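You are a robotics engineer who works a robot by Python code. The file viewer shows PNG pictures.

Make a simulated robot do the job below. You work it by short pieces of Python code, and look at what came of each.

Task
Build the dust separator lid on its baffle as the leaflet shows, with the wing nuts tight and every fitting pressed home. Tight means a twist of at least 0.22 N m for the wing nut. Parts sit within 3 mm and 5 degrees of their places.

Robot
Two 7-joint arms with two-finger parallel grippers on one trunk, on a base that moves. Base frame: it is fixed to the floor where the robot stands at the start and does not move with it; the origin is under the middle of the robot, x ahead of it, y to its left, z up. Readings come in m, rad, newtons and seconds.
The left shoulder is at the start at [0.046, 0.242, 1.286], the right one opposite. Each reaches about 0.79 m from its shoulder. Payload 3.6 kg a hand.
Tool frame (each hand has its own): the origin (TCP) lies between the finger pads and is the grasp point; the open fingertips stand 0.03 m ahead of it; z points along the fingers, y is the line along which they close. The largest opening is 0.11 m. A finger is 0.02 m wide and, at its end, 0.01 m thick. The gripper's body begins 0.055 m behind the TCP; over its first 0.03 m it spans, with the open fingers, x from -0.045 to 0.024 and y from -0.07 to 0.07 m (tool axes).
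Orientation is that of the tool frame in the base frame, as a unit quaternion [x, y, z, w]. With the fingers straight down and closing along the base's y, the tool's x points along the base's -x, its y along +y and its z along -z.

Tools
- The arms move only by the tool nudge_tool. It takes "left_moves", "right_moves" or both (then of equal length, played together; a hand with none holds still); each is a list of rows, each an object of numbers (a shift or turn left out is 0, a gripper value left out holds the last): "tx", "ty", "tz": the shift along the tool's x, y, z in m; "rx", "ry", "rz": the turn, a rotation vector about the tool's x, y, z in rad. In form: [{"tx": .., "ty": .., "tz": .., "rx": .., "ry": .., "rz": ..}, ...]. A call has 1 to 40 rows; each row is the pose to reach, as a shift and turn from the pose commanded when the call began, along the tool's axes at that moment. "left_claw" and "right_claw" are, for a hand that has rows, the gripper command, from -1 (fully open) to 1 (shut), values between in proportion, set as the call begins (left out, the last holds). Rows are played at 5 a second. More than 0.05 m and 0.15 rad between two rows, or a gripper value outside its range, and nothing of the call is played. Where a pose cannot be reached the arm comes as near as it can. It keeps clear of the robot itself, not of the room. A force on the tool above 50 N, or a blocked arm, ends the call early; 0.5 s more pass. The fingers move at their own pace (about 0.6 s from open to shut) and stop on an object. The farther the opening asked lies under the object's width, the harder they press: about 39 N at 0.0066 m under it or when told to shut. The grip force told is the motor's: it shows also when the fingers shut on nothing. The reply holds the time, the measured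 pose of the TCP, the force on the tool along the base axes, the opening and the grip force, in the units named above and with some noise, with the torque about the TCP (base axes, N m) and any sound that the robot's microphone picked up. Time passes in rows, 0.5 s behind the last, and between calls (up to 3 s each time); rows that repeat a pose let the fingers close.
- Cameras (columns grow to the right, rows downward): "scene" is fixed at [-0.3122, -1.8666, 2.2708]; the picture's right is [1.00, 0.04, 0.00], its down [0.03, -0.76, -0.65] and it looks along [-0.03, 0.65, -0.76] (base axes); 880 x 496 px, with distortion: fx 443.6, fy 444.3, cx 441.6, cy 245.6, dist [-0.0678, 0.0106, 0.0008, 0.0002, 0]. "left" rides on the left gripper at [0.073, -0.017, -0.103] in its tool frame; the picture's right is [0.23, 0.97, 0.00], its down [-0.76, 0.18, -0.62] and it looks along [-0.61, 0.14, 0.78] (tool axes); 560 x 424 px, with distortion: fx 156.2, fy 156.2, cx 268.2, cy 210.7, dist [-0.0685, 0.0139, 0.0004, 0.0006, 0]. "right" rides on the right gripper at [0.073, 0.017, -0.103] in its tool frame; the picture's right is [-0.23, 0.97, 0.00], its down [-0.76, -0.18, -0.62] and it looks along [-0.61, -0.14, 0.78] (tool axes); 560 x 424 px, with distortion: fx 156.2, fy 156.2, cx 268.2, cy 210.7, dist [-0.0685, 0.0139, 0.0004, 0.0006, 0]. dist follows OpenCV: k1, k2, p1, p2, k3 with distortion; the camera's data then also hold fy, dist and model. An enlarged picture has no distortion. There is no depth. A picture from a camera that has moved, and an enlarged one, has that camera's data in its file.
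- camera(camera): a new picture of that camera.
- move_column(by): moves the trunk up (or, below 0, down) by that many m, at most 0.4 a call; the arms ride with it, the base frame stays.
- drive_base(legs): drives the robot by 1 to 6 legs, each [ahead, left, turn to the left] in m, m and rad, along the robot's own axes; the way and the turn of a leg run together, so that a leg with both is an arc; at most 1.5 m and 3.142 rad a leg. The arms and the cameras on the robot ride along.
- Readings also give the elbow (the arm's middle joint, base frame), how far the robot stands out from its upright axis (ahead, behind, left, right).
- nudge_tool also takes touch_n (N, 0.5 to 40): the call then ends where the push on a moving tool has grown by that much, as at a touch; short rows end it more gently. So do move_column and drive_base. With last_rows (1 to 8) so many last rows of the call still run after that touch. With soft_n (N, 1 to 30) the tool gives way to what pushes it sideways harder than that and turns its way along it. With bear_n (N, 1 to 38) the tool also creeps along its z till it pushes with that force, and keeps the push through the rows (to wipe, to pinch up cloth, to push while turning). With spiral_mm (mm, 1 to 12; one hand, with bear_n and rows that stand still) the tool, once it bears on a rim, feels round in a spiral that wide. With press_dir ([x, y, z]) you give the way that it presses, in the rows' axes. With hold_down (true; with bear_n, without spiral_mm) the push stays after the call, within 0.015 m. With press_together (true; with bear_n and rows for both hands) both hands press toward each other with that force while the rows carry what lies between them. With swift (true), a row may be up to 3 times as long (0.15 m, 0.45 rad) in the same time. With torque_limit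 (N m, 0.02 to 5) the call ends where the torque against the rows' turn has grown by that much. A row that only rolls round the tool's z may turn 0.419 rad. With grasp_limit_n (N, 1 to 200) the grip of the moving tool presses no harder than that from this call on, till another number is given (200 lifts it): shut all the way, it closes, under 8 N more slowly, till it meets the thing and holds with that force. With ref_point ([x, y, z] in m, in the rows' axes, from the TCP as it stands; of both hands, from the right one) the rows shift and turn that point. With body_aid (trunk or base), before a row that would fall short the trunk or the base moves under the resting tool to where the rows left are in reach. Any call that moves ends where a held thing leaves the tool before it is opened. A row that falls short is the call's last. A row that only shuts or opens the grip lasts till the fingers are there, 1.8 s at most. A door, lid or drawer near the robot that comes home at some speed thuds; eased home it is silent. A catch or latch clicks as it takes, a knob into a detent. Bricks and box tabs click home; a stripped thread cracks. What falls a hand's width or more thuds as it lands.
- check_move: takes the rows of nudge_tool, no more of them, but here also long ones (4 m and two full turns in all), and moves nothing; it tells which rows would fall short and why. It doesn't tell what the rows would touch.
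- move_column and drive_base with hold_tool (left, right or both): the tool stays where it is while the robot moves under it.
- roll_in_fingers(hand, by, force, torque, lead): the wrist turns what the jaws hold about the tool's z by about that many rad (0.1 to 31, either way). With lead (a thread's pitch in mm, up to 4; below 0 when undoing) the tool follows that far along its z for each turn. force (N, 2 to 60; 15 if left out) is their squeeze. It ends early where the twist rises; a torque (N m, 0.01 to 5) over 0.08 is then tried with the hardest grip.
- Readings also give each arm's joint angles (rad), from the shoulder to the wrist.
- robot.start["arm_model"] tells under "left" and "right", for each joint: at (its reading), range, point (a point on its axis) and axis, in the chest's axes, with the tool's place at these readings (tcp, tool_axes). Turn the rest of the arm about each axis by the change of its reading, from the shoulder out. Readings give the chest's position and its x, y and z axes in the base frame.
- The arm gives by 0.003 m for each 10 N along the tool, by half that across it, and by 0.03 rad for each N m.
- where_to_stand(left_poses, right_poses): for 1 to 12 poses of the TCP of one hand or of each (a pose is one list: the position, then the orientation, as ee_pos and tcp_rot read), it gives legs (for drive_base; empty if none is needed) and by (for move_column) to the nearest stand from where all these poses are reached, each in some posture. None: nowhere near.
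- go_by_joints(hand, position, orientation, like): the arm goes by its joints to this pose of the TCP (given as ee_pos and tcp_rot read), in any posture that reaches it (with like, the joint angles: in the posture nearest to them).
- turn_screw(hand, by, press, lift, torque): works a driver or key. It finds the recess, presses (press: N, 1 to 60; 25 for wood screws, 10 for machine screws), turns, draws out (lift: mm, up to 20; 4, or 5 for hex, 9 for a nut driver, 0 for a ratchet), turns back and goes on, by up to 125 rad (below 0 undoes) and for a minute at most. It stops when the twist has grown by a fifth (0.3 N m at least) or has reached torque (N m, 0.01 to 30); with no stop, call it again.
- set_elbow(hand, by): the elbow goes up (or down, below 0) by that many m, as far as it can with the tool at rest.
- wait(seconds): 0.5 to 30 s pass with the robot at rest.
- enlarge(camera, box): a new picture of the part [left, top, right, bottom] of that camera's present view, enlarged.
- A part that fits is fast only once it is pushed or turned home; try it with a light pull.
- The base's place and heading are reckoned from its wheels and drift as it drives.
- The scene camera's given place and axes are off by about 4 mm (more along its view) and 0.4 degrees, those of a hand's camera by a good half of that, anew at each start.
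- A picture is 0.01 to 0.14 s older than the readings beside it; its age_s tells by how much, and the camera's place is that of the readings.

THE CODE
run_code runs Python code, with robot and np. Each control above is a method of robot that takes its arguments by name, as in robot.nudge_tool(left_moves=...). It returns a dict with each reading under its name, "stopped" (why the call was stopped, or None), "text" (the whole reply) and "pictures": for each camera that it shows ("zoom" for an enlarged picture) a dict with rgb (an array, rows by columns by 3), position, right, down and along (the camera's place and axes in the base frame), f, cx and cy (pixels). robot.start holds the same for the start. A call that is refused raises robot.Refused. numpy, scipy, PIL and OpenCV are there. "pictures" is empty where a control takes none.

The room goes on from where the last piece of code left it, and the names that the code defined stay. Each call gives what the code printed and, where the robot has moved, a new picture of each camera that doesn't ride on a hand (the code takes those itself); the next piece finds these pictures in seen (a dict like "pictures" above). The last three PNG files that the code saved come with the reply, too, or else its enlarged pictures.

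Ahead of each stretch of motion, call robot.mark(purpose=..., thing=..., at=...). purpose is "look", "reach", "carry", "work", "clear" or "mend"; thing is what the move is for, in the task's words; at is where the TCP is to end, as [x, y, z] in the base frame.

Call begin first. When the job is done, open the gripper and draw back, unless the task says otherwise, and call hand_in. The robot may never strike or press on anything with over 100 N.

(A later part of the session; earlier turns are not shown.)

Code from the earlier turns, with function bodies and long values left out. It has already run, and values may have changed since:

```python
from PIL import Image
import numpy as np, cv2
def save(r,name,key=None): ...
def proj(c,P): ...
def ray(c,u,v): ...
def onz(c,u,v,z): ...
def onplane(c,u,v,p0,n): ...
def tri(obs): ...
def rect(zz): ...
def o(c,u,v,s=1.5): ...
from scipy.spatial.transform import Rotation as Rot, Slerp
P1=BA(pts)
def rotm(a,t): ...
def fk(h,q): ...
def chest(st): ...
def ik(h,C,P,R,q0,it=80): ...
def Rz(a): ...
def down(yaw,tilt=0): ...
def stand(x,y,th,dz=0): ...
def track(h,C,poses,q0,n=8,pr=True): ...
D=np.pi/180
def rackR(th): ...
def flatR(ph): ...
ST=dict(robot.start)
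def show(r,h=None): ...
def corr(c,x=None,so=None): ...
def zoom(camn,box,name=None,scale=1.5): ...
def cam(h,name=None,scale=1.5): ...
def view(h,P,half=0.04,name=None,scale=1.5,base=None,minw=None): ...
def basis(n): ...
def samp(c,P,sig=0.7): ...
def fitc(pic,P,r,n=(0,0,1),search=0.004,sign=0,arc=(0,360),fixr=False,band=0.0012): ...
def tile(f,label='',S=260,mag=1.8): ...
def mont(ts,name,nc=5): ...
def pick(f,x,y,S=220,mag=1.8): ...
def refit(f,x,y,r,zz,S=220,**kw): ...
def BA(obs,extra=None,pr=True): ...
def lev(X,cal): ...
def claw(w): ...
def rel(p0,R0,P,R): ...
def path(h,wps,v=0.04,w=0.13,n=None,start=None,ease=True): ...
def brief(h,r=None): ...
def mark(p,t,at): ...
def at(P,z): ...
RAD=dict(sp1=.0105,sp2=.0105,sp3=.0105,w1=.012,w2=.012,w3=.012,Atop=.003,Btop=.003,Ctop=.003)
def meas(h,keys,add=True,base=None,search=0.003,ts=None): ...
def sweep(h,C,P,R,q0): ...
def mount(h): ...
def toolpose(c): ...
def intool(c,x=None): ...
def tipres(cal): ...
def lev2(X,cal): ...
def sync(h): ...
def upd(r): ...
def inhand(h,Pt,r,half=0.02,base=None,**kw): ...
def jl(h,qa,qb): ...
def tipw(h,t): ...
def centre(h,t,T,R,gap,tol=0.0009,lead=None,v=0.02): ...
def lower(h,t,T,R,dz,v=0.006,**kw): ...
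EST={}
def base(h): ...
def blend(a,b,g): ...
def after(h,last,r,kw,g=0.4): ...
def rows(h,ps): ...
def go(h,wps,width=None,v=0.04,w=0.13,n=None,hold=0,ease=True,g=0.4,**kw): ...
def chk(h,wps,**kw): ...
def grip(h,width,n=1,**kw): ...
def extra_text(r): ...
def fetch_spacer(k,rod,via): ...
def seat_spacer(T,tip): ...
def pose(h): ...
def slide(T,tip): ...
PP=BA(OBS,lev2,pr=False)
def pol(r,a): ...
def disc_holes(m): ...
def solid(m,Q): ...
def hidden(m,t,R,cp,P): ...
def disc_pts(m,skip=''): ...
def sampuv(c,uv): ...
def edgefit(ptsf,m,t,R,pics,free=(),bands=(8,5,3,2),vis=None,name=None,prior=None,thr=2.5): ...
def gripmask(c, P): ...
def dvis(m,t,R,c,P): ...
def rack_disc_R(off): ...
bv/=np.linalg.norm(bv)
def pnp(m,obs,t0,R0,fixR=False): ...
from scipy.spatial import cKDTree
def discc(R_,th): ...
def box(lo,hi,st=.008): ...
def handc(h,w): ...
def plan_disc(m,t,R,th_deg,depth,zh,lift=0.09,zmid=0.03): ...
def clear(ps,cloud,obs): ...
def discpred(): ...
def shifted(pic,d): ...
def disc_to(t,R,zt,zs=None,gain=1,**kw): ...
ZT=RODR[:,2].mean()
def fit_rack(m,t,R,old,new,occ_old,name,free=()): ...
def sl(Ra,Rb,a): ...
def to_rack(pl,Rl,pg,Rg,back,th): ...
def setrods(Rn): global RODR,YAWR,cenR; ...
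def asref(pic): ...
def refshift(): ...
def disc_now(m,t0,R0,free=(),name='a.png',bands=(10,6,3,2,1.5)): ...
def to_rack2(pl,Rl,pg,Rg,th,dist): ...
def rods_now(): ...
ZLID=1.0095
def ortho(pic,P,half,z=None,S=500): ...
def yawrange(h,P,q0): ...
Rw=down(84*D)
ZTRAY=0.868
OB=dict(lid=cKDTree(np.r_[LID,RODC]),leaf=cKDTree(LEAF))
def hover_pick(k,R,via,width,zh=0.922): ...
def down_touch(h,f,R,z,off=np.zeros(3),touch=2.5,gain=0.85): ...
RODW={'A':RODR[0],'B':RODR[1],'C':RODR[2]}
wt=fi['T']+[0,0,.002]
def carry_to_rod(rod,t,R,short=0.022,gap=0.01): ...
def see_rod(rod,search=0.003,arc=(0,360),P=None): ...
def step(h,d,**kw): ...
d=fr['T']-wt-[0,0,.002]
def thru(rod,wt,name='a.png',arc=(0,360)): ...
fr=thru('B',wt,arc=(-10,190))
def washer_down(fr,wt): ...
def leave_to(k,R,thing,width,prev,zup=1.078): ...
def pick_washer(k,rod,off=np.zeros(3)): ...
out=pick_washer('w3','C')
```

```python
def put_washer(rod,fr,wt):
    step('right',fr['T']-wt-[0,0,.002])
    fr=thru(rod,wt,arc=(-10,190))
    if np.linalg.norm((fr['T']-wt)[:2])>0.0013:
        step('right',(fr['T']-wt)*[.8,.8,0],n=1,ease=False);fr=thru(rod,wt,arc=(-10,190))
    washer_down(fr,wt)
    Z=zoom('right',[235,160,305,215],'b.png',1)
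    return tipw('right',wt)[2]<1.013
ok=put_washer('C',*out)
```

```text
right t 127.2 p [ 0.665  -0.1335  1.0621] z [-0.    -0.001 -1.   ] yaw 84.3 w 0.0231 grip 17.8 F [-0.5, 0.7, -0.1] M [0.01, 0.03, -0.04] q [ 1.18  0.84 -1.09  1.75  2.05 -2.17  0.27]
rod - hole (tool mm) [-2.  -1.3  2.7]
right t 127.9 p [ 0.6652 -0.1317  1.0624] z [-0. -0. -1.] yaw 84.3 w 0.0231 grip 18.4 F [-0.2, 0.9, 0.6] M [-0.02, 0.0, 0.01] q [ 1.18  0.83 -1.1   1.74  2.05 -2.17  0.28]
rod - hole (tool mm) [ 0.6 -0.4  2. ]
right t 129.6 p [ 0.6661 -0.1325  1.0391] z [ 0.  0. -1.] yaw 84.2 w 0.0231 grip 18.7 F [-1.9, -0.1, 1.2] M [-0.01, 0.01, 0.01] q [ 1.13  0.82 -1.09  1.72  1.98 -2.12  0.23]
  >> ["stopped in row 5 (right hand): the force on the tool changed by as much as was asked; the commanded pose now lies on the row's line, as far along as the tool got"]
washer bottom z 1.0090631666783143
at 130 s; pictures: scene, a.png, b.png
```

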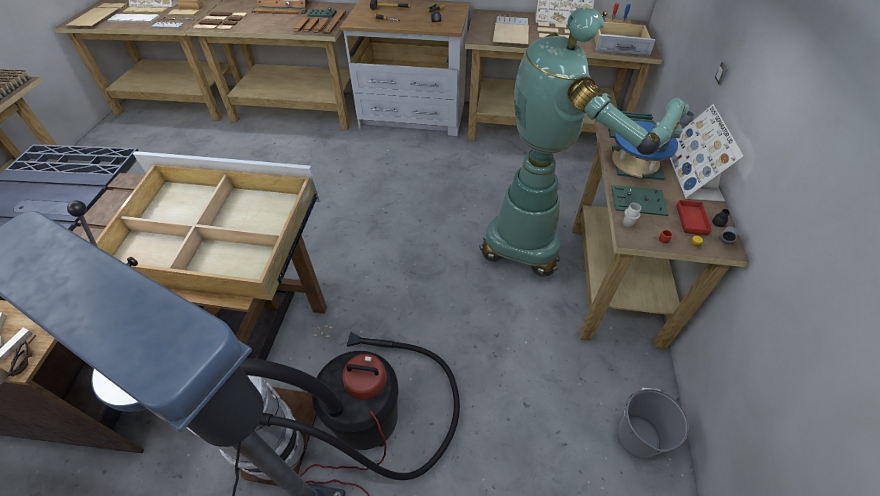

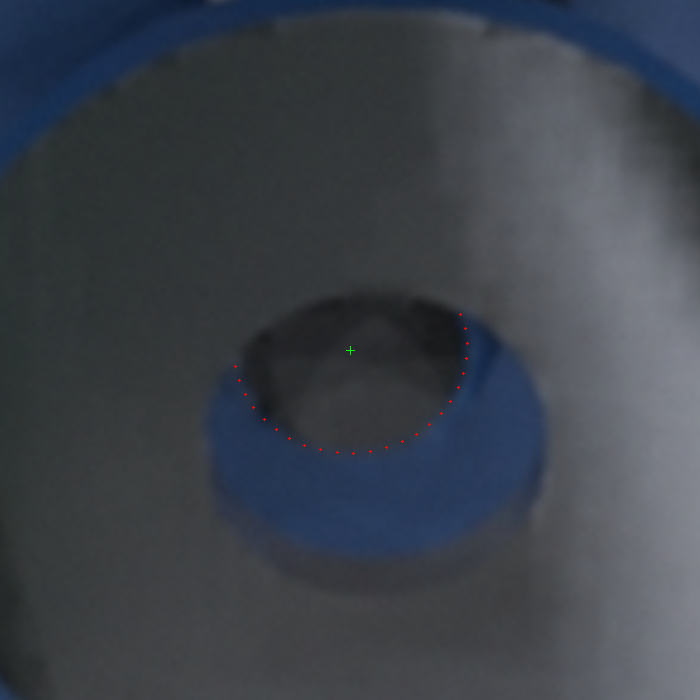

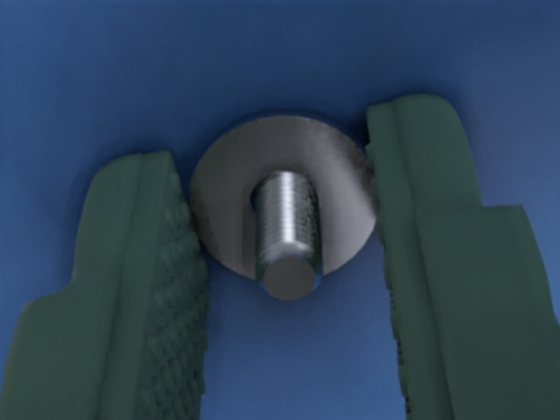

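```python
leave_to('w2',Rw,'washer',0.033,'washer')
out=pick_washer('w2','A',off=-bv*0.0015)
```

```text
right t 130.4 p [ 0.666  -0.1324  1.0391] z [ 0.  0. -1.] yaw 84.2 w 0.0331 grip 0.1 F [-0.8, 0.2, 1.2] M [-0.02, 0.02, 0.0] q [ 1.13  0.82 -1.09  1.72  1.98 -2.12  0.23]
clear {'lid': 0.042, 'leaf': 0.221}
right t 133.3 p [ 0.479  -0.3367  0.9215] z [-0.002 -0.    -1.   ] yaw 84.3 w 0.0333 grip 0.1 F [0.1, 0.2, 0.0] M [-0.02, 0.0, 0.01] q [ 0.7   1.61 -1.37  2.13  1.46 -1.11 -0.33]
right w2 [-1.8 -0.4  0. ] 12.02 0.01
right t 134.1 p [ 0.4788 -0.339   0.9035] z [-0. -0. -1.] yaw 84.3 w 0.0333 grip 0.0 F [0.2, 0.4, -0.3] M [-0.01, 0.03, 0.03] q [ 0.67  1.58 -1.39  2.09  1.41 -1.06 -0.34]
right t 135.4 p [ 0.4777 -0.3399  0.8988] z [-0.001 -0.    -1.   ] yaw 84.3 w 0.0328 grip 0.1 F [-1.4, 0.9, 1.2] M [0.02, 0.02, -0.01] q [ 0.66  1.57 -1.39  2.08  1.4  -1.05 -0.34]
  >> ["stopped in row 4 (right hand): the force on the tool changed by as much as was asked; the commanded pose now lies on the row's line, as far along as the tool got"]
right t 136.6 p [ 0.4773 -0.3401  0.8988] z [-0.001  0.    -1.   ] yaw 84.3 w 0.0216 grip 14.4 F [-0.9, 0.3, 1.4] M [0.01, -0.04, -0.07] q [ 0.66  1.57 -1.39  2.08  1.4  -1.05 -0.34]
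in hand [-1.8 -0.  28. ] 12.0
in hand [-1.7 -0.  28. ] 4.31
clear {'lid': 0.042, 'leaf': 0.266}
right t 139.5 p [ 0.535  -0.0816  1.0672] z [ 0.001  0.003 -1.   ] yaw 83.7 w 0.0215 grip 18.9 F [0.5, 0.1, 0.2] M [-0.02, 0.03, 0.01] q [ 1.12  0.85 -1.13  2.24  2.14 -2.26  0.82]
rod [ 1.6 -1.5  0. ] in tool [-25.8   0.4  37.8]
in hand [-1.8 -0.  28. ] 4.35
at 139 s; pictures: scene, b.png
```

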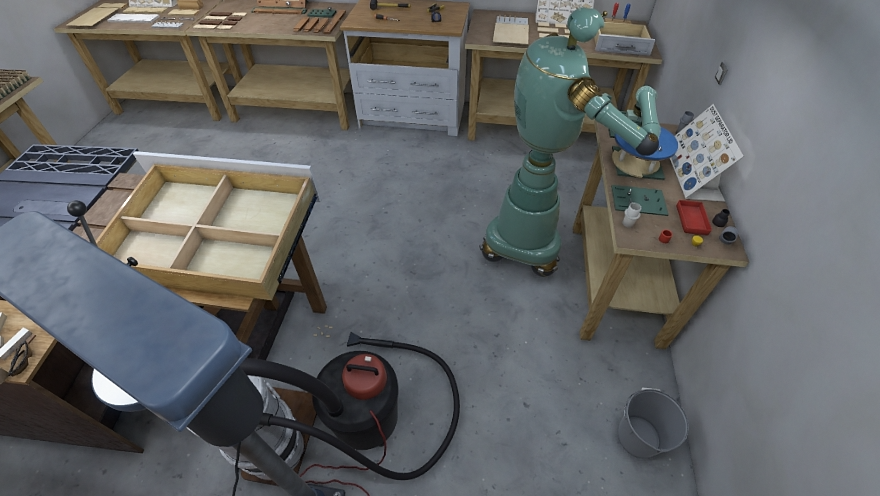

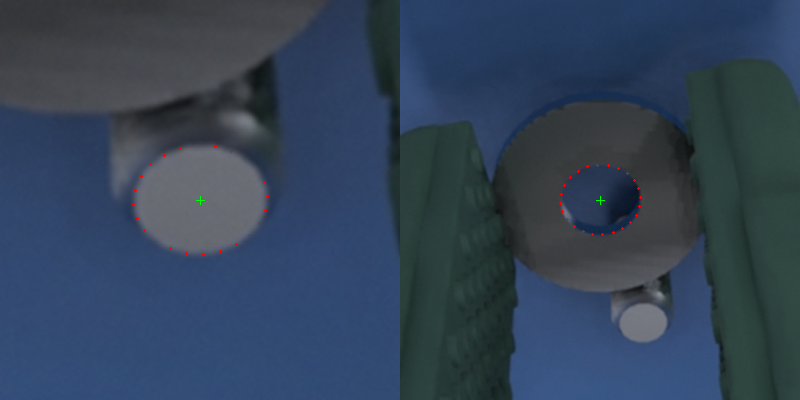

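```python
ok=put_washer('A',*out)
ZL=view('left',RODW['A'],.02,'c.png')
```

```text
right t 140.6 p [ 0.5364 -0.0581  1.0643] z [ 0.     0.005 -1.   ] yaw 83.9 w 0.0215 grip 19.0 F [-0.6, -0.1, 1.1] M [0.01, -0.02, -0.04] q [ 1.14  0.77 -1.17  2.2   2.13 -2.26  0.86]
rod - hole (tool mm) [-1.9 -0.4  5.3]
right t 141.0 p [ 0.5365 -0.0567  1.063 ] z [ 0.     0.004 -1.   ] yaw 83.8 w 0.0215 grip 18.6 F [-0.4, -0.3, 0.7] M [0.01, 0.03, 0.03] q [ 1.14  0.77 -1.17  2.2   2.13 -2.26  0.86]
rod - hole (tool mm) [-0.8 -0.3  3.6]
right t 143.0 p [ 0.5377 -0.0561  1.0408] z [ 0.001  0.002 -1.   ] yaw 83.8 w 0.0215 grip 19.1 F [-1.1, -0.8, 1.5] M [-0.03, 0.02, 0.0] q [ 1.06  0.75 -1.15  2.18  2.04 -2.26  0.82]
  >> ["stopped in row 6 (right hand): the force on the tool changed by as much as was asked; the commanded pose now lies on the row's line, as far along as the tool got"]
washer bottom z 1.0107909270277426
at 143 s; pictures: scene, a.png, b.png, c.png
```

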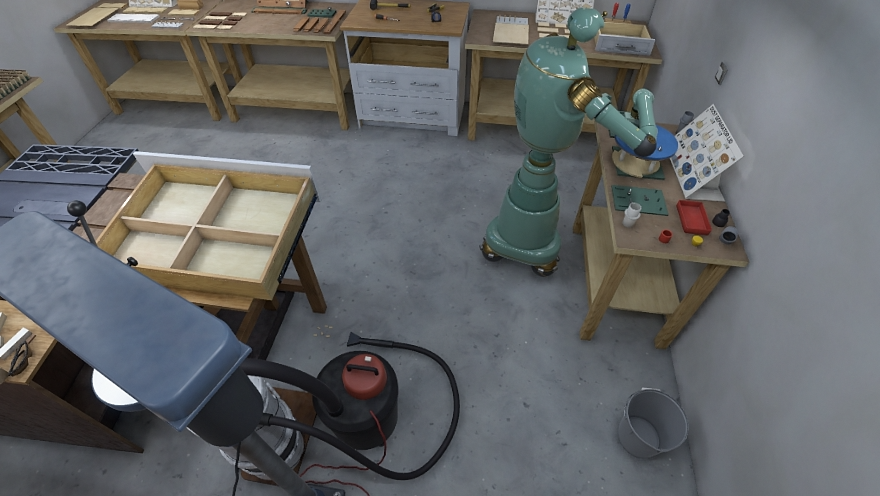

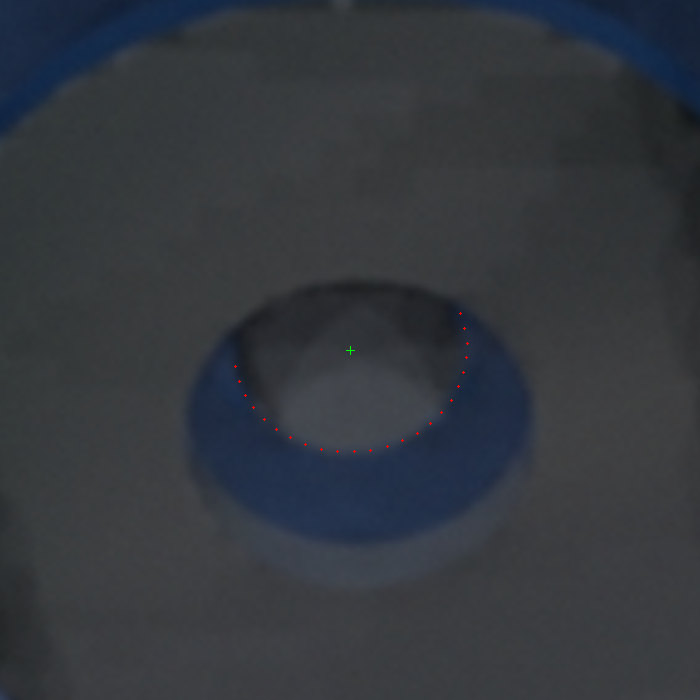

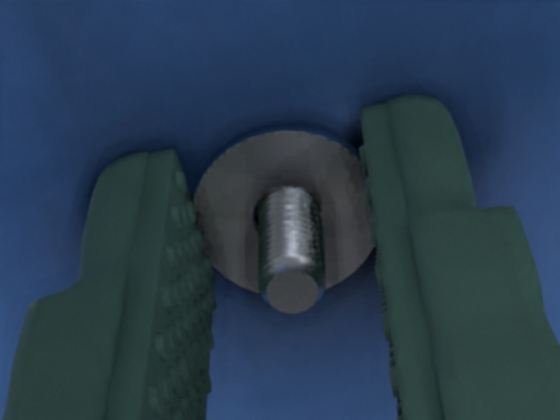

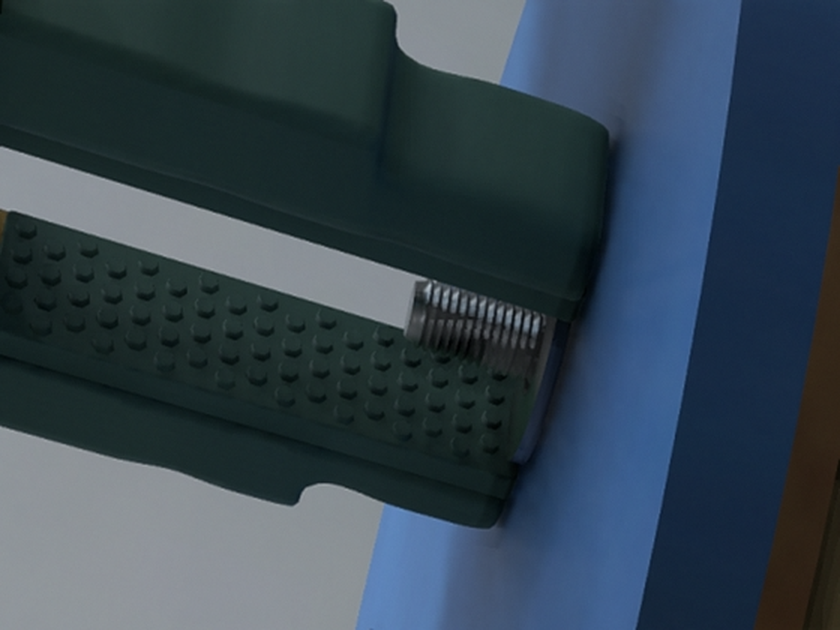

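```python
WY=dict(n1=60.6,n2=109.6,n3=90.)
for k in WY: RAD[k]=.0042
Rn1=down(WY['n1']*D)
p0,R0=base('right')
mark('clear','washer',at(p0,1.078));grip('right',0.031)
mark('reach','wing nut',at(PP['n1'],.901))
tg=at(PP['n1'],1.078)
hover_pick('n1',Rn1,[(at(p0,1.07),R0),(at(p0+(tg-p0)*.2,1.082),sl(R0,Rn1,.2)),(at(p0+(tg-p0)*.9,1.066),Rn1)],0.031,zh=0.925)
c=cam('right');ts=[];M=meas('right',['n1'],ts=ts,base=c,add=False)
pc,Rc=toolpose(c);print(Rc.T@(M['n1']['P']-pc))
Image.fromarray(tile(M['n1'],'',700,7)).save('a.png')
WZ=view('right',P1['white']-[0,0,.05],.07,'b.png',base=c)
```

```text
right t 143.6 p [ 0.538  -0.056   1.0408] z [ 0.001  0.002 -1.   ] yaw 83.7 w 0.0306 grip 0.2 F [-0.7, 0.2, 1.1] M [0.0, -0.04, 0.01] q [ 1.06  0.75 -1.15  2.18  2.04 -2.26  0.82]
clear {'lid': 0.041, 'leaf': 0.207}
right t 146.1 p [ 0.5218 -0.2949  0.9248] z [ 0.001 -0.    -1.   ] yaw 60.7 w 0.0308 grip 0.0 F [0.7, -0.5, 0.5] M [0.0, 0.0, 0.01] q [ 0.57  1.43 -1.09  2.07  1.53 -1.34  0.19]
right n1 [-0.9 -0.7  0. ] 4.34 0.0
[0.00021105 0.00085587 0.0474174 ]
at 146 s; pictures: scene, a.png, b.png
```

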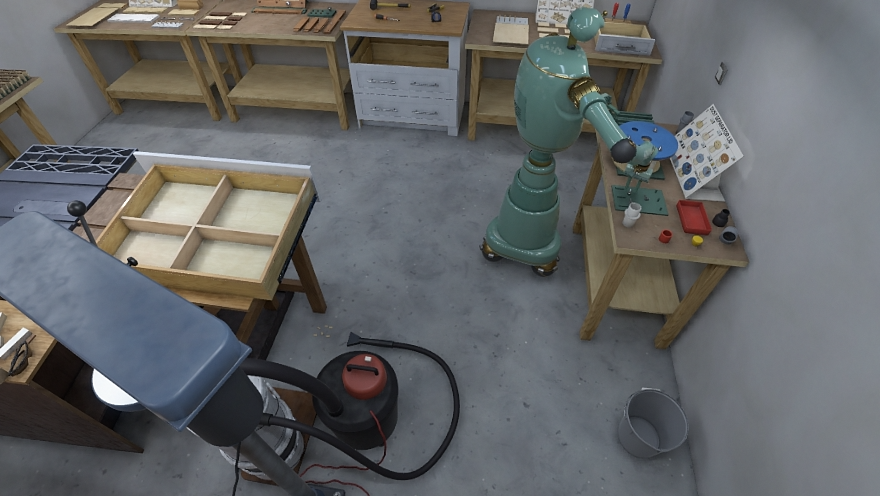

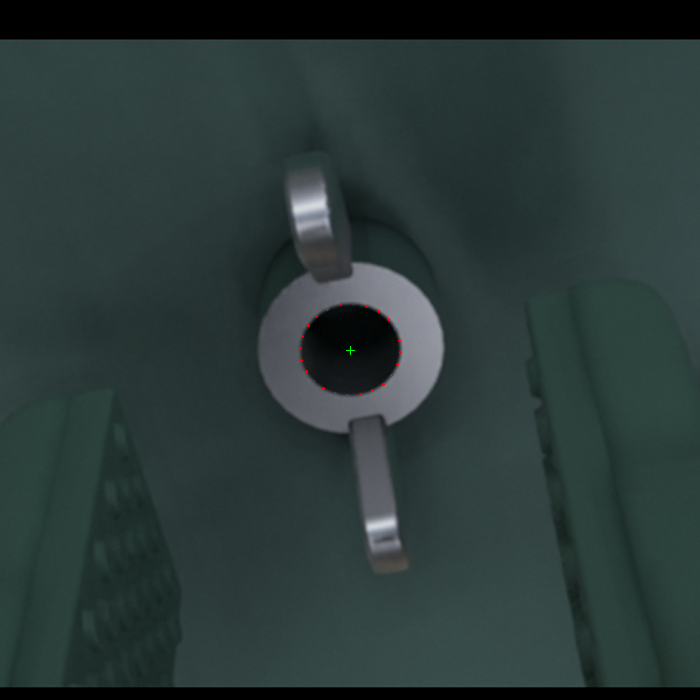

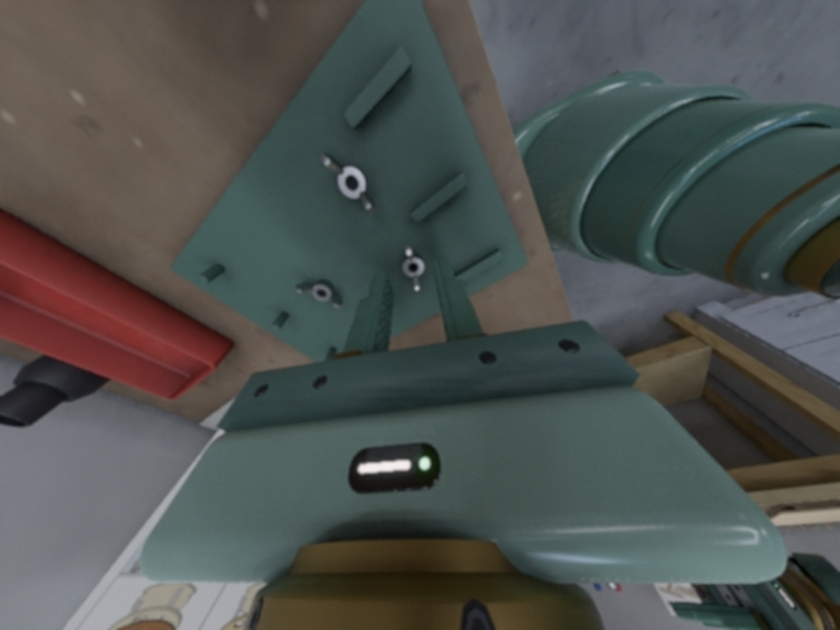

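```python
def pick_nut(f,k):
    pc,Rc=toolpose(f['ob'][0]);p0,R0=base('right');d=at(f['P']-(pc+Rc[:,2]*.025),0)*.85;zc=pose('right')[0][2]
    go('right',[(at(p0+d,p0[2]-zc+.9005),R0)],v=0.009,g=0)
    zz=pose('right')[0][2];fi=inhand('right',[0,0,zz-PP[k][2]],.0043,search=.003)
    if abs(fi['T'][0])>0.0012 or abs(zz-.9005)>0.0012:
        step('right',[fi['T'][0]*.8,fi['T'][1]*.5,(zz-.9005)*.8],n=1,ease=False)
    grip('right',0,grasp_limit_n=25)
    zz=pose('right')[0][2];c=cam('right')
    fi=inhand('right',[0,0,zz-PP[k][2]],.0043,search=.003,base=c);fo=inhand('right',fi['T'],.008,search=.001,base=c)
    Image.fromarray(tile(fi,'',700,7)).save('a.png')
    return fi,fo
fi,fo=pick_nut(M['n1'],'n1')
```

```text
right t 147.3 p [ 0.5208 -0.2946  0.8994] z [ 0.002 -0.002 -1.   ] yaw 60.7 w 0.0308 grip 0.1 F [-0.7, -0.2, 0.9] M [-0.02, 0.02, 0.03] q [ 0.54  1.39 -1.11  2.02  1.46 -1.29  0.18]
in hand [ 0.3 -1.  22. ] 4.31
right t 148.5 p [ 0.521  -0.2948  0.8992] z [ 0.001 -0.001 -1.   ] yaw 60.7 w 0.0151 grip 23.4 F [-0.2, -0.2, 1.2] M [-0.01, -0.02, -0.01] q [ 0.54  1.39 -1.11  2.02  1.47 -1.3   0.18]
in hand [-0.4 -0.1 21.8] 4.35
in hand [-0.3 -0.2 21.8] 8.0
at 149 s; pictures: scene, a.png
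```

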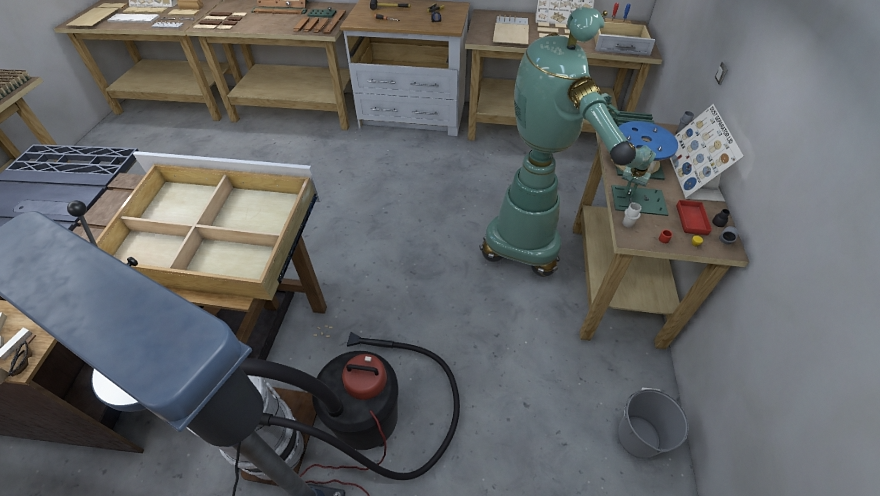

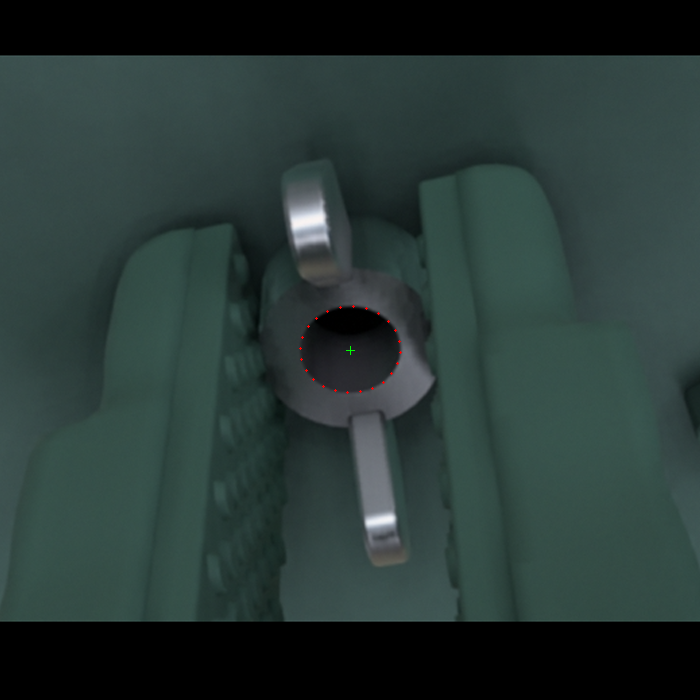

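```python
def yaw_of(R): return np.degrees(np.arctan2(-R[0,1],R[1,1]))
nt=fo['T']+[0,0,.0097]
def carry_nut(rod,y0,y1,nt,check=False):
    p0,R0=base('right');R=down(y1*D);hv=RODW[rod]+[0,0,.01]-R[:,0]*.013-R@nt
    ys=lambda a:down((y0+(y1-y0)*a)*D)
    wp=[(at(p0,.96),R0),(at(p0,1.04),ys(.12)),(at(p0+(hv-p0)*.25,1.088),ys(.4)),(at(p0+(hv-p0)*.75,1.088),ys(.75)),(hv,R)]
    ps=path('right',wp,start=base('right'),w=.14);pl,Rl=pose('left');print(len(ps),'clear',clear(ps[:-2],handc('right',.016),dict(OB,lh=cKDTree(pl+handc('left',.02)@Rl.T))))
    res=robot.check_move(right_moves=rows('right',ps));print(res['text'])
    if check or 'every row' not in res['text']: return False
    go('right',wp,w=.14);return True
mark('carry','wing nut',at(RODW['A'],1.061))
if carry_nut('A',60.6,250,nt):
    print([l for l in ST['text'].split('\n') if 'allow' in l])
    fr=see_rod('A');c=cam('right');fo=inhand('right',fo['T'],.008,search=.001,base=c)
    fw=fitc(view('right',at(fr['P'],ZLID+.002),.02,base=c),at(fr['P'],ZLID+.002),.012,search=.002);print((fw['P']-fr['P'])*1000,fw['r'])
    mont([tile(fr,'',500,3),tile(fo,'',500,4),tile(fw,'',500,2)],'a.png')
    ZL=view('left',RODW['A'],.02,'b.png')
```

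```text
27 clear {'lid': 0.021, 'leaf': 0.221, 'lh': 0.152}
right hand would fall short: row 26, 27 (row 26: joint 3, 7 at its end (1 is at the shoulder); short by 0.002 m and 0.681 rad; another posture of the arm reaches the last pose; with body_aid the robot looks for a place from which the rows are in reach)
at 149 s; pictures: scene
```

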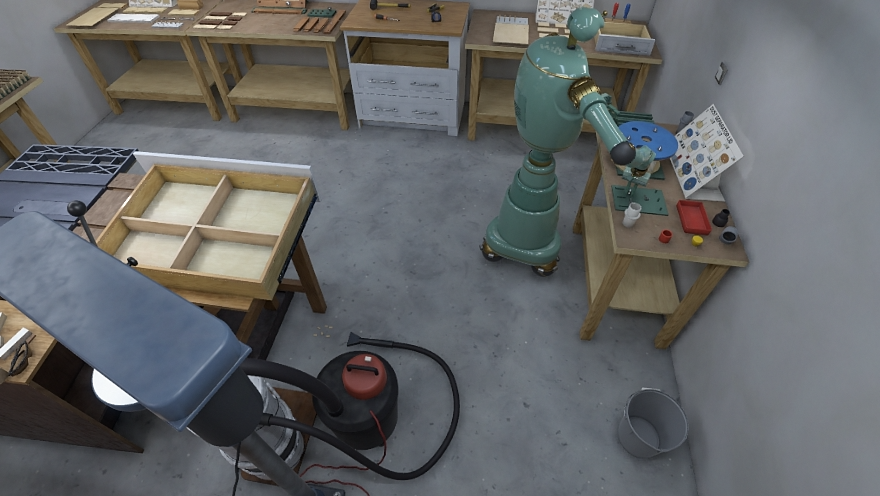

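```python
def rows(h,ps):
    p0,R0=base(h);out=[];prev=np.zeros(3)
    for P,R in ps:
        t=R0.T@(np.array(P)-p0);rv=Rot.from_matrix(R0.T@R).as_rotvec();n=np.linalg.norm(rv)
        if n>1e-6:
            alt=rv-2*np.pi*rv/n
            if np.linalg.norm(alt-prev)<np.linalg.norm(rv-prev): rv=alt
        prev=rv;out.append(dict(zip(('tx','ty','tz','rx','ry','rz'),[round(float(x),5) for x in np.r_[t,rv]])))
    return out
def look_nut(rod):
    global fr,fo,fw
    print([l for l in ST['text'].split('\n') if 'allow' in l])
    fr=see_rod(rod);c=cam('right');fo=inhand('right',fo['T'],.008,search=.001,base=c)
    fw=fitc(view('right',at(fr['P'],ZLID+.002),.02,base=c),at(fr['P'],ZLID+.002),.012,search=.002);print((fw['P']-fr['P'])*1000,fw['r'])
    mont([tile(fr,'',500,3),tile(fo,'',500,4),tile(fw,'',500,2)],'a.png')
    ZL=view('left',RODW[rod],.02,'b.png')
if carry_nut('A',60.6,250,nt): look_nut('A')
```

```text
27 clear {'lid': 0.021, 'leaf': 0.221, 'lh': 0.152}
every row is in reach
right t 154.4 p [ 0.5316 -0.0659  1.0705] z [-0.001 -0.001 -1.   ] yaw -110.2 w 0.0151 grip 22.8 F [-0.3, 0.4, -0.2] M [-0.03, -0.01, -0.04] q [ 1.02  0.74 -1.    2.23  2.26 -2.5  -1.9 ]
["right joints allow a turn about the tool's z of: [5.411, -1.222]"]
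rod [0.1 0.3 0. ] in tool [13.2  0.6 40.8]
in hand [-0.4 -0.1 21.8] 8.03
[  0.34188361   0.55020357 -18.32778058] 0.01201554887713787
at 154 s; pictures: scene, a.png, b.png
```

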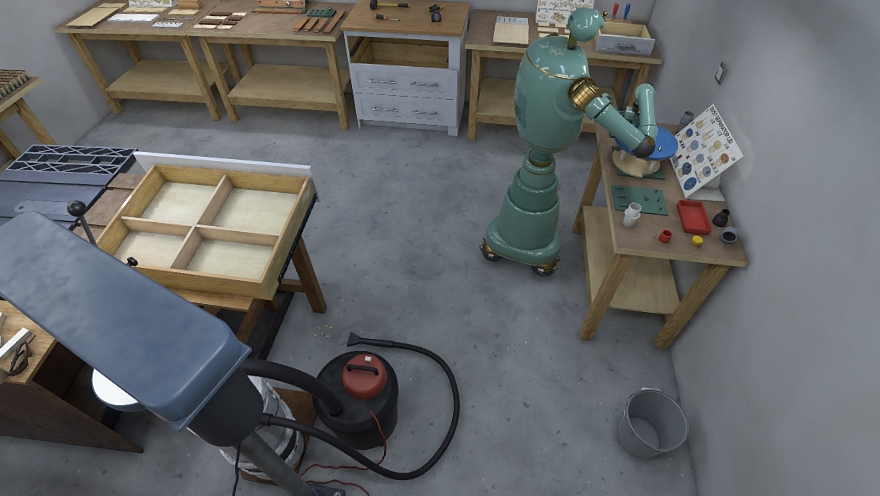

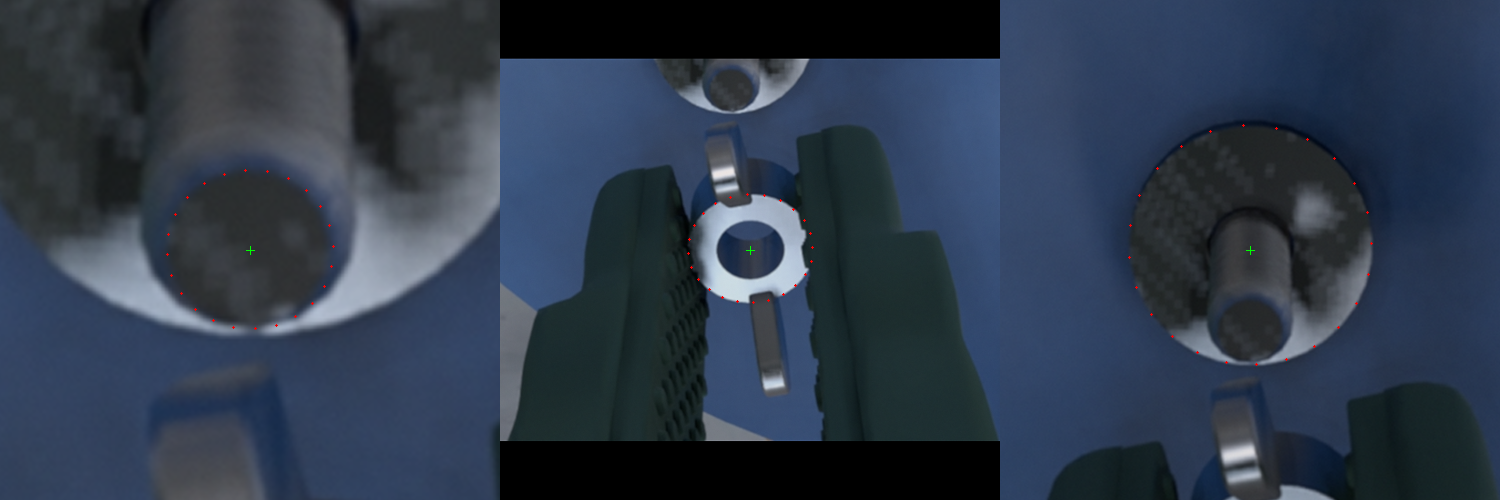

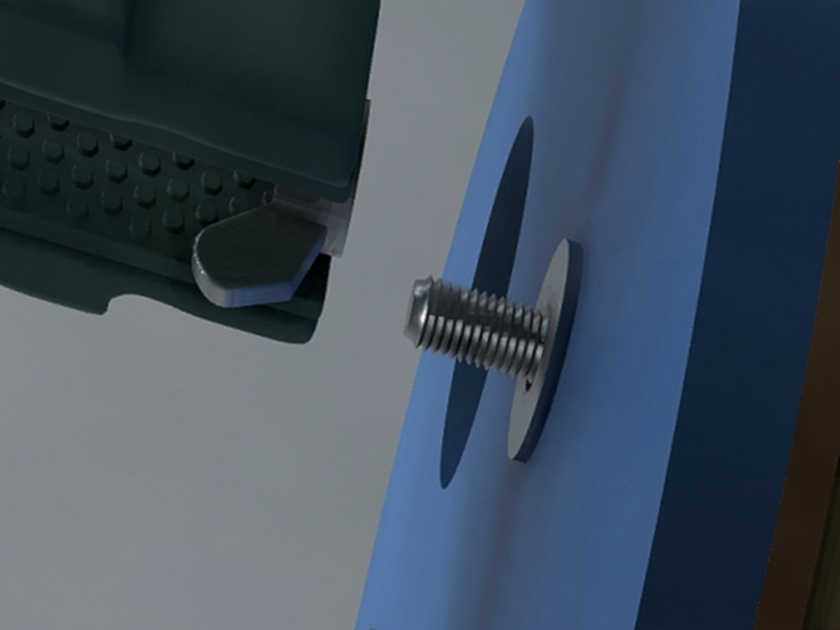

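```python
nt=fo['T']+[0,0,.0093]
woff=fw['P']-fr['P']
def nut_err(rod,name='a.png'):
    c=cam('right');pc,Rc=toolpose(c);P=at(pc+Rc@nt,fr['P'][2])+woff;a0=np.degrees(np.arctan2(Rc[1,0],Rc[0,0]))
    f=fitc(view('right',P,.02,base=c),P,.012,search=.0025,fixr=True,arc=(a0-75,a0+75),band=.0006)
    e=Rc.T@(f['P']-woff-pc)-nt;print('rod - nut (tool mm)',(e*1000).round(1))
    if name: Image.fromarray(tile(f,'',600,2)).save(name)
    return e
step('right',fr['T']-nt-[0,0,.002])
e=nut_err('A');ZL=view('left',RODW['A'],.02,'b.png')
```

```text
right t 155.4 p [ 0.5371 -0.0536  1.0625] z [-0.002 -0.001 -1.   ] yaw -110.3 w 0.0151 grip 23.8 F [-0.3, -0.1, -0.2] M [-0.01, 0.01, 0.01] q [ 1.01  0.7  -1.01  2.19  2.22 -2.5  -1.9 ]
rod - nut (tool mm) [0.3 1.2 1.2]
at 155 s; pictures: scene, a.png, b.png
```

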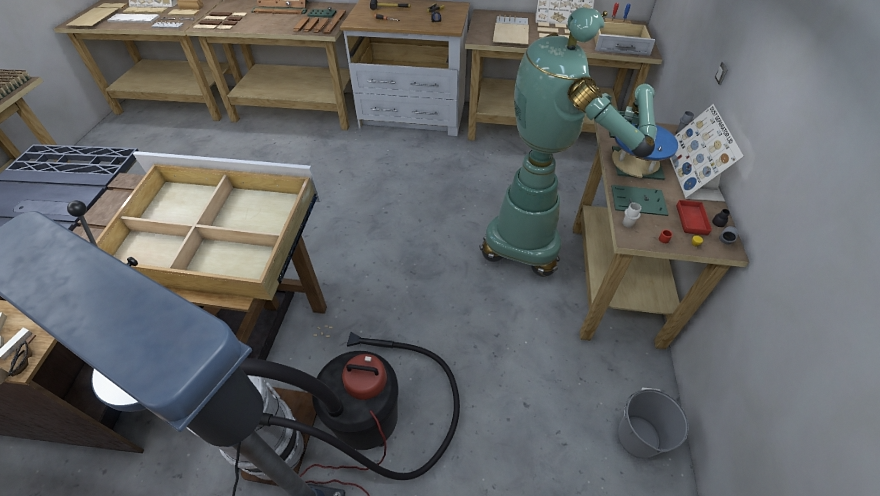

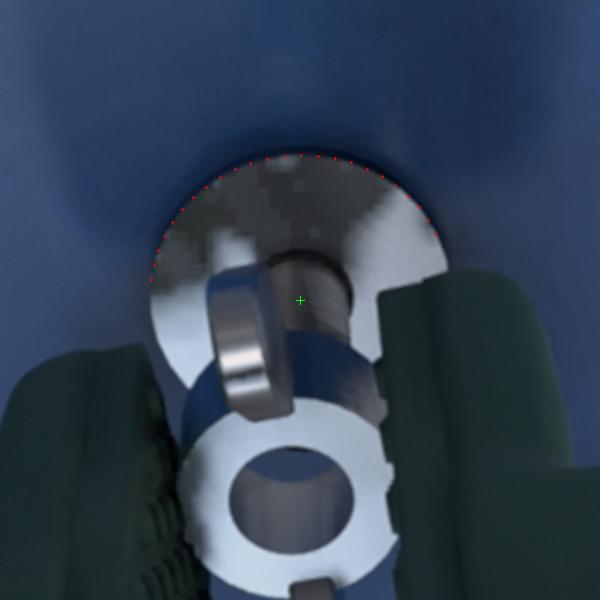

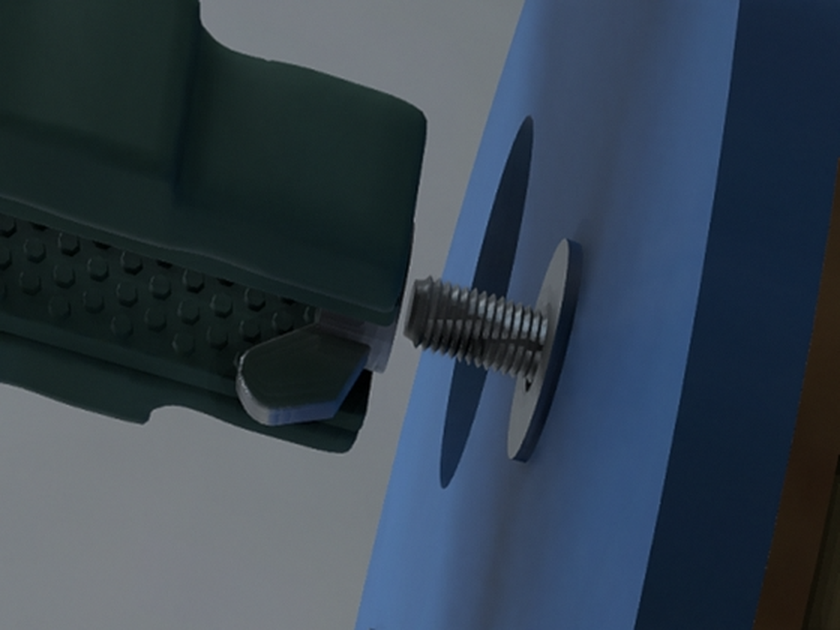

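```python
p0,R0=base('right');d=R0@(e*[.8,.8,0])
r=go('right',[(p0+d-[0,0,.0008],R0),(p0+d-[0,0,.016],R0)],v=0.002,ease=False,touch_n=3,g=0)
print('nut bottom - rod top',tipw('right',nt)[2]-ZT)
e=nut_err('A');ZL=view('left',RODW['A'],.02,'b.png')
```

```text
right t 156.7 p [ 0.5388 -0.0536  1.0601] z [-0.001 -0.002 -1.   ] yaw -110.3 w 0.0151 grip 22.9 F [-1.4, -0.1, 1.5] M [-0.03, 0.01, 0.0] q [ 1.    0.7  -1.01  2.18  2.21 -2.5  -1.91]
  >> ["stopped in row 4 (right hand): the force on the tool changed by as much as was asked; the commanded pose now lies on the row's line, as far along as the tool got"]
nut bottom - rod top -0.0008531039669443796
rod - nut (tool mm) [-0.4 -0.3 -1.1]
at 157 s; pictures: scene, a.png, b.png
```

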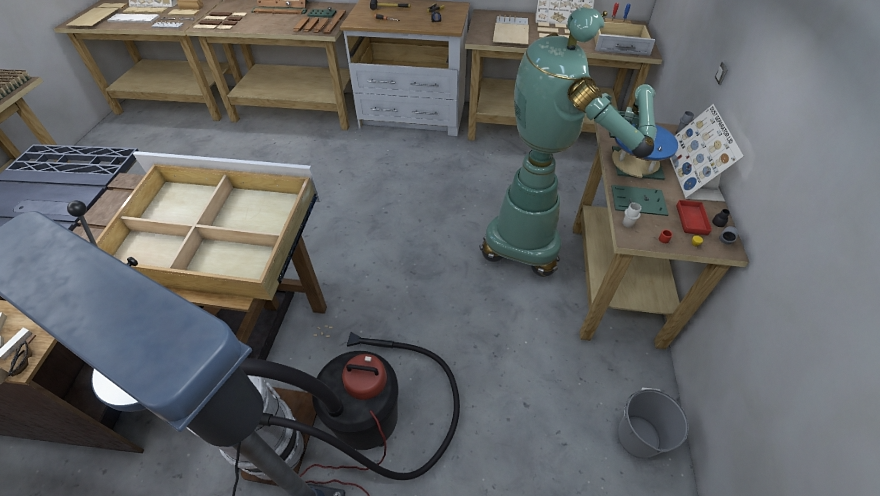

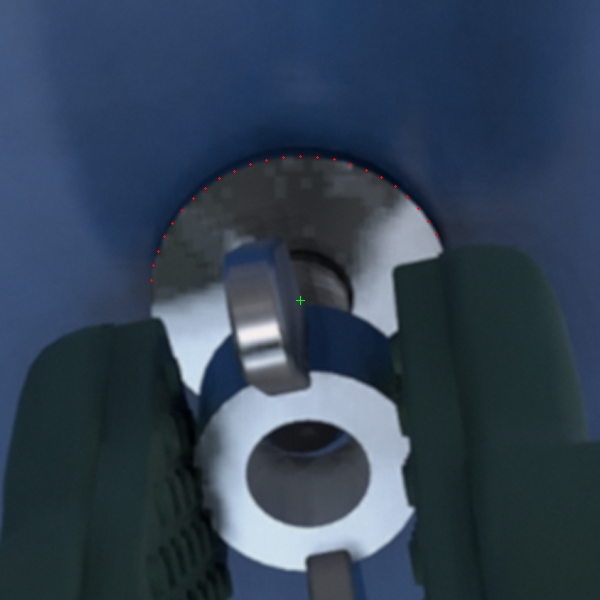

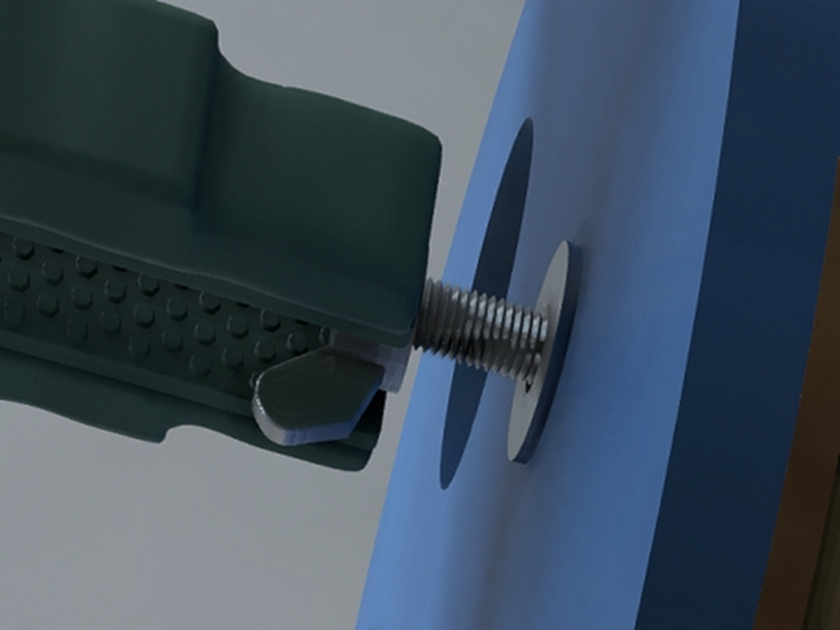

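```python
def roll(h,ang,rate=0.41,width=None,pre=0,dz=0,first=None,**kw):
    n=int(np.ceil(abs(ang)/rate));f=np.zeros(3) if first is None else np.array(first,float)
    rs=[dict(tx=float(f[0]),ty=float(f[1]),tz=float(f[2]))]*pre+[dict(tx=float(f[0]),ty=float(f[1]),tz=float(f[2]+dz*(i+1)/n),rz=float(ang*(i+1)/n)) for i in range(n)]
    a={h+'_moves':rs}
    if width is not None: a[h+'_claw']=claw(width)
    p0,R0=base(h);last=(p0+R0@(f+[0,0,dz]),R0@Rz(ang))
    r=upd(robot.nudge_tool(**a,**kw))
    if r.get('stopped') or 'bear_n' in kw or 'soft_n' in kw: EST[h]=pose(h)
    else: EST[h]=last
    return r
mark('work','wing nut',at(RODW['A'],1.043))
z0=pose('right')[0][2]
r=roll('right',4.7,rate=0.25,bear_n=4,torque_limit=0.25);brief('right');extra_text(r)
print('sank',z0-pose('right')[0][2])
e=nut_err('A');ZL=view('left',RODW['A'],.02,'b.png')
```

```text
right t 160.9 p [ 0.5373 -0.0546  1.0469] z [-0.005 -0.003 -1.   ] yaw -19.6 w 0.0151 grip 22.9 F [-4.3, -3.8, 5.0] M [-0.04, 0.03, 0.05] q [ 1.59  0.79 -1.74  2.17  1.96 -1.71  2.44]
sank 0.013154770326245568
rod - nut (tool mm) [  0.8   0.1 -14.5]
at 161 s; pictures: scene, a.png, b.png
```

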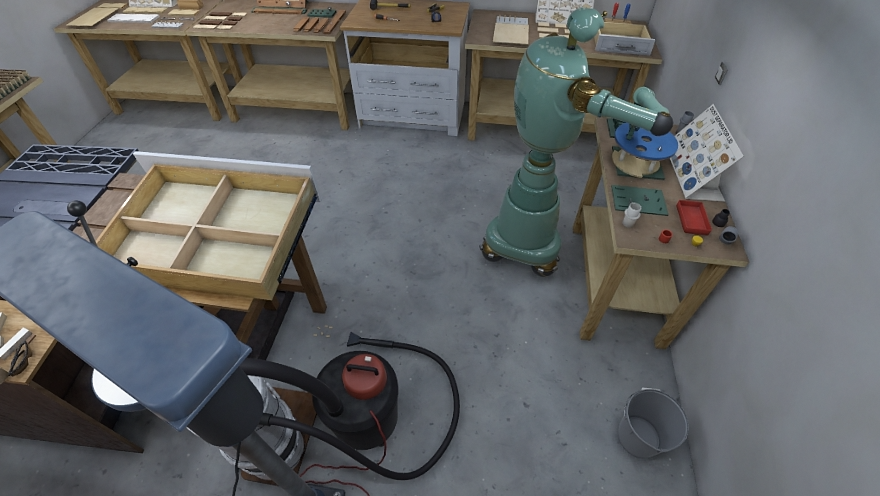

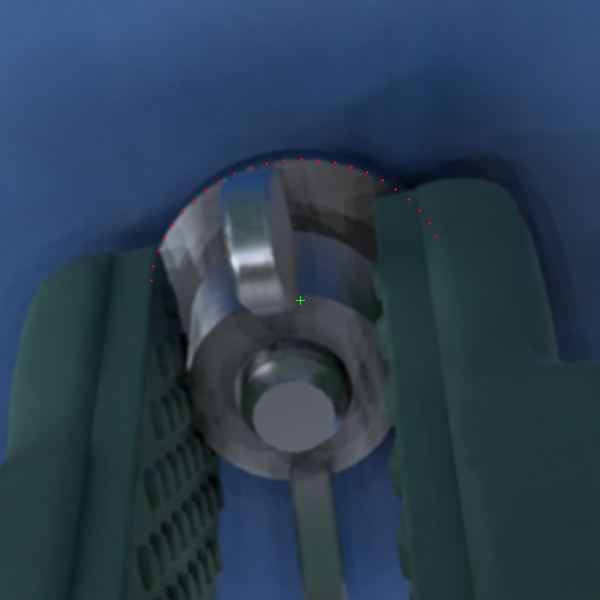

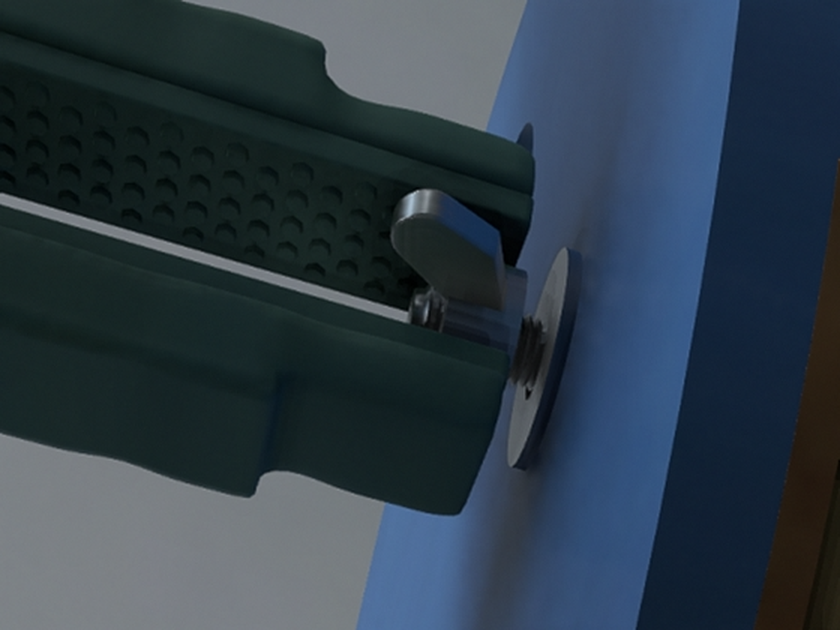

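```python
def rod_in_tool(name=None):
    c=cam('right');pc,Rc=toolpose(c);P=at(pc,ZT)
    f=fitc(view('right',P,.02,base=c),P,.003,search=.0025,fixr=True,band=.0005);T=Rc.T@(f['P']-pc);print('rod in tool',(T*1000).round(1),'at',f['P'].round(4))
    if name: Image.fromarray(tile(f,'',600,9)).save(name)
    return T
grip('right',0.046)
r=roll('right',-np.pi,first=[0,0,-0.0005]);brief('right');extra_text(r)
T=rod_in_tool('a.png');ZL=view('left',RODW['A'],.02,'b.png')
```

```text
right t 162.5 p [ 0.5374 -0.0543  1.0477] z [-0.006 -0.002 -1.   ] yaw -19.9 w 0.046 grip 0.0 F [-0.6, 0.1, 0.9] M [0.01, -0.02, 0.02] q [ 1.59  0.79 -1.74  2.17  1.96 -1.71  2.44]
right t 164.6 p [ 0.5392 -0.0534  1.0461] z [-0.    -0.002 -1.   ] yaw 160.7 w 0.046 grip 0.1 F [0.5, -0.2, -0.4] M [-0.02, -0.04, 0.0] q [ 1.27  0.78 -1.37  2.17  2.   -2.04 -0.59]
rod in tool [ 1.7  1.8 16.9] at [ 0.5409 -0.0559  1.0298]
at 165 s; pictures: scene, a.png, b.png
```

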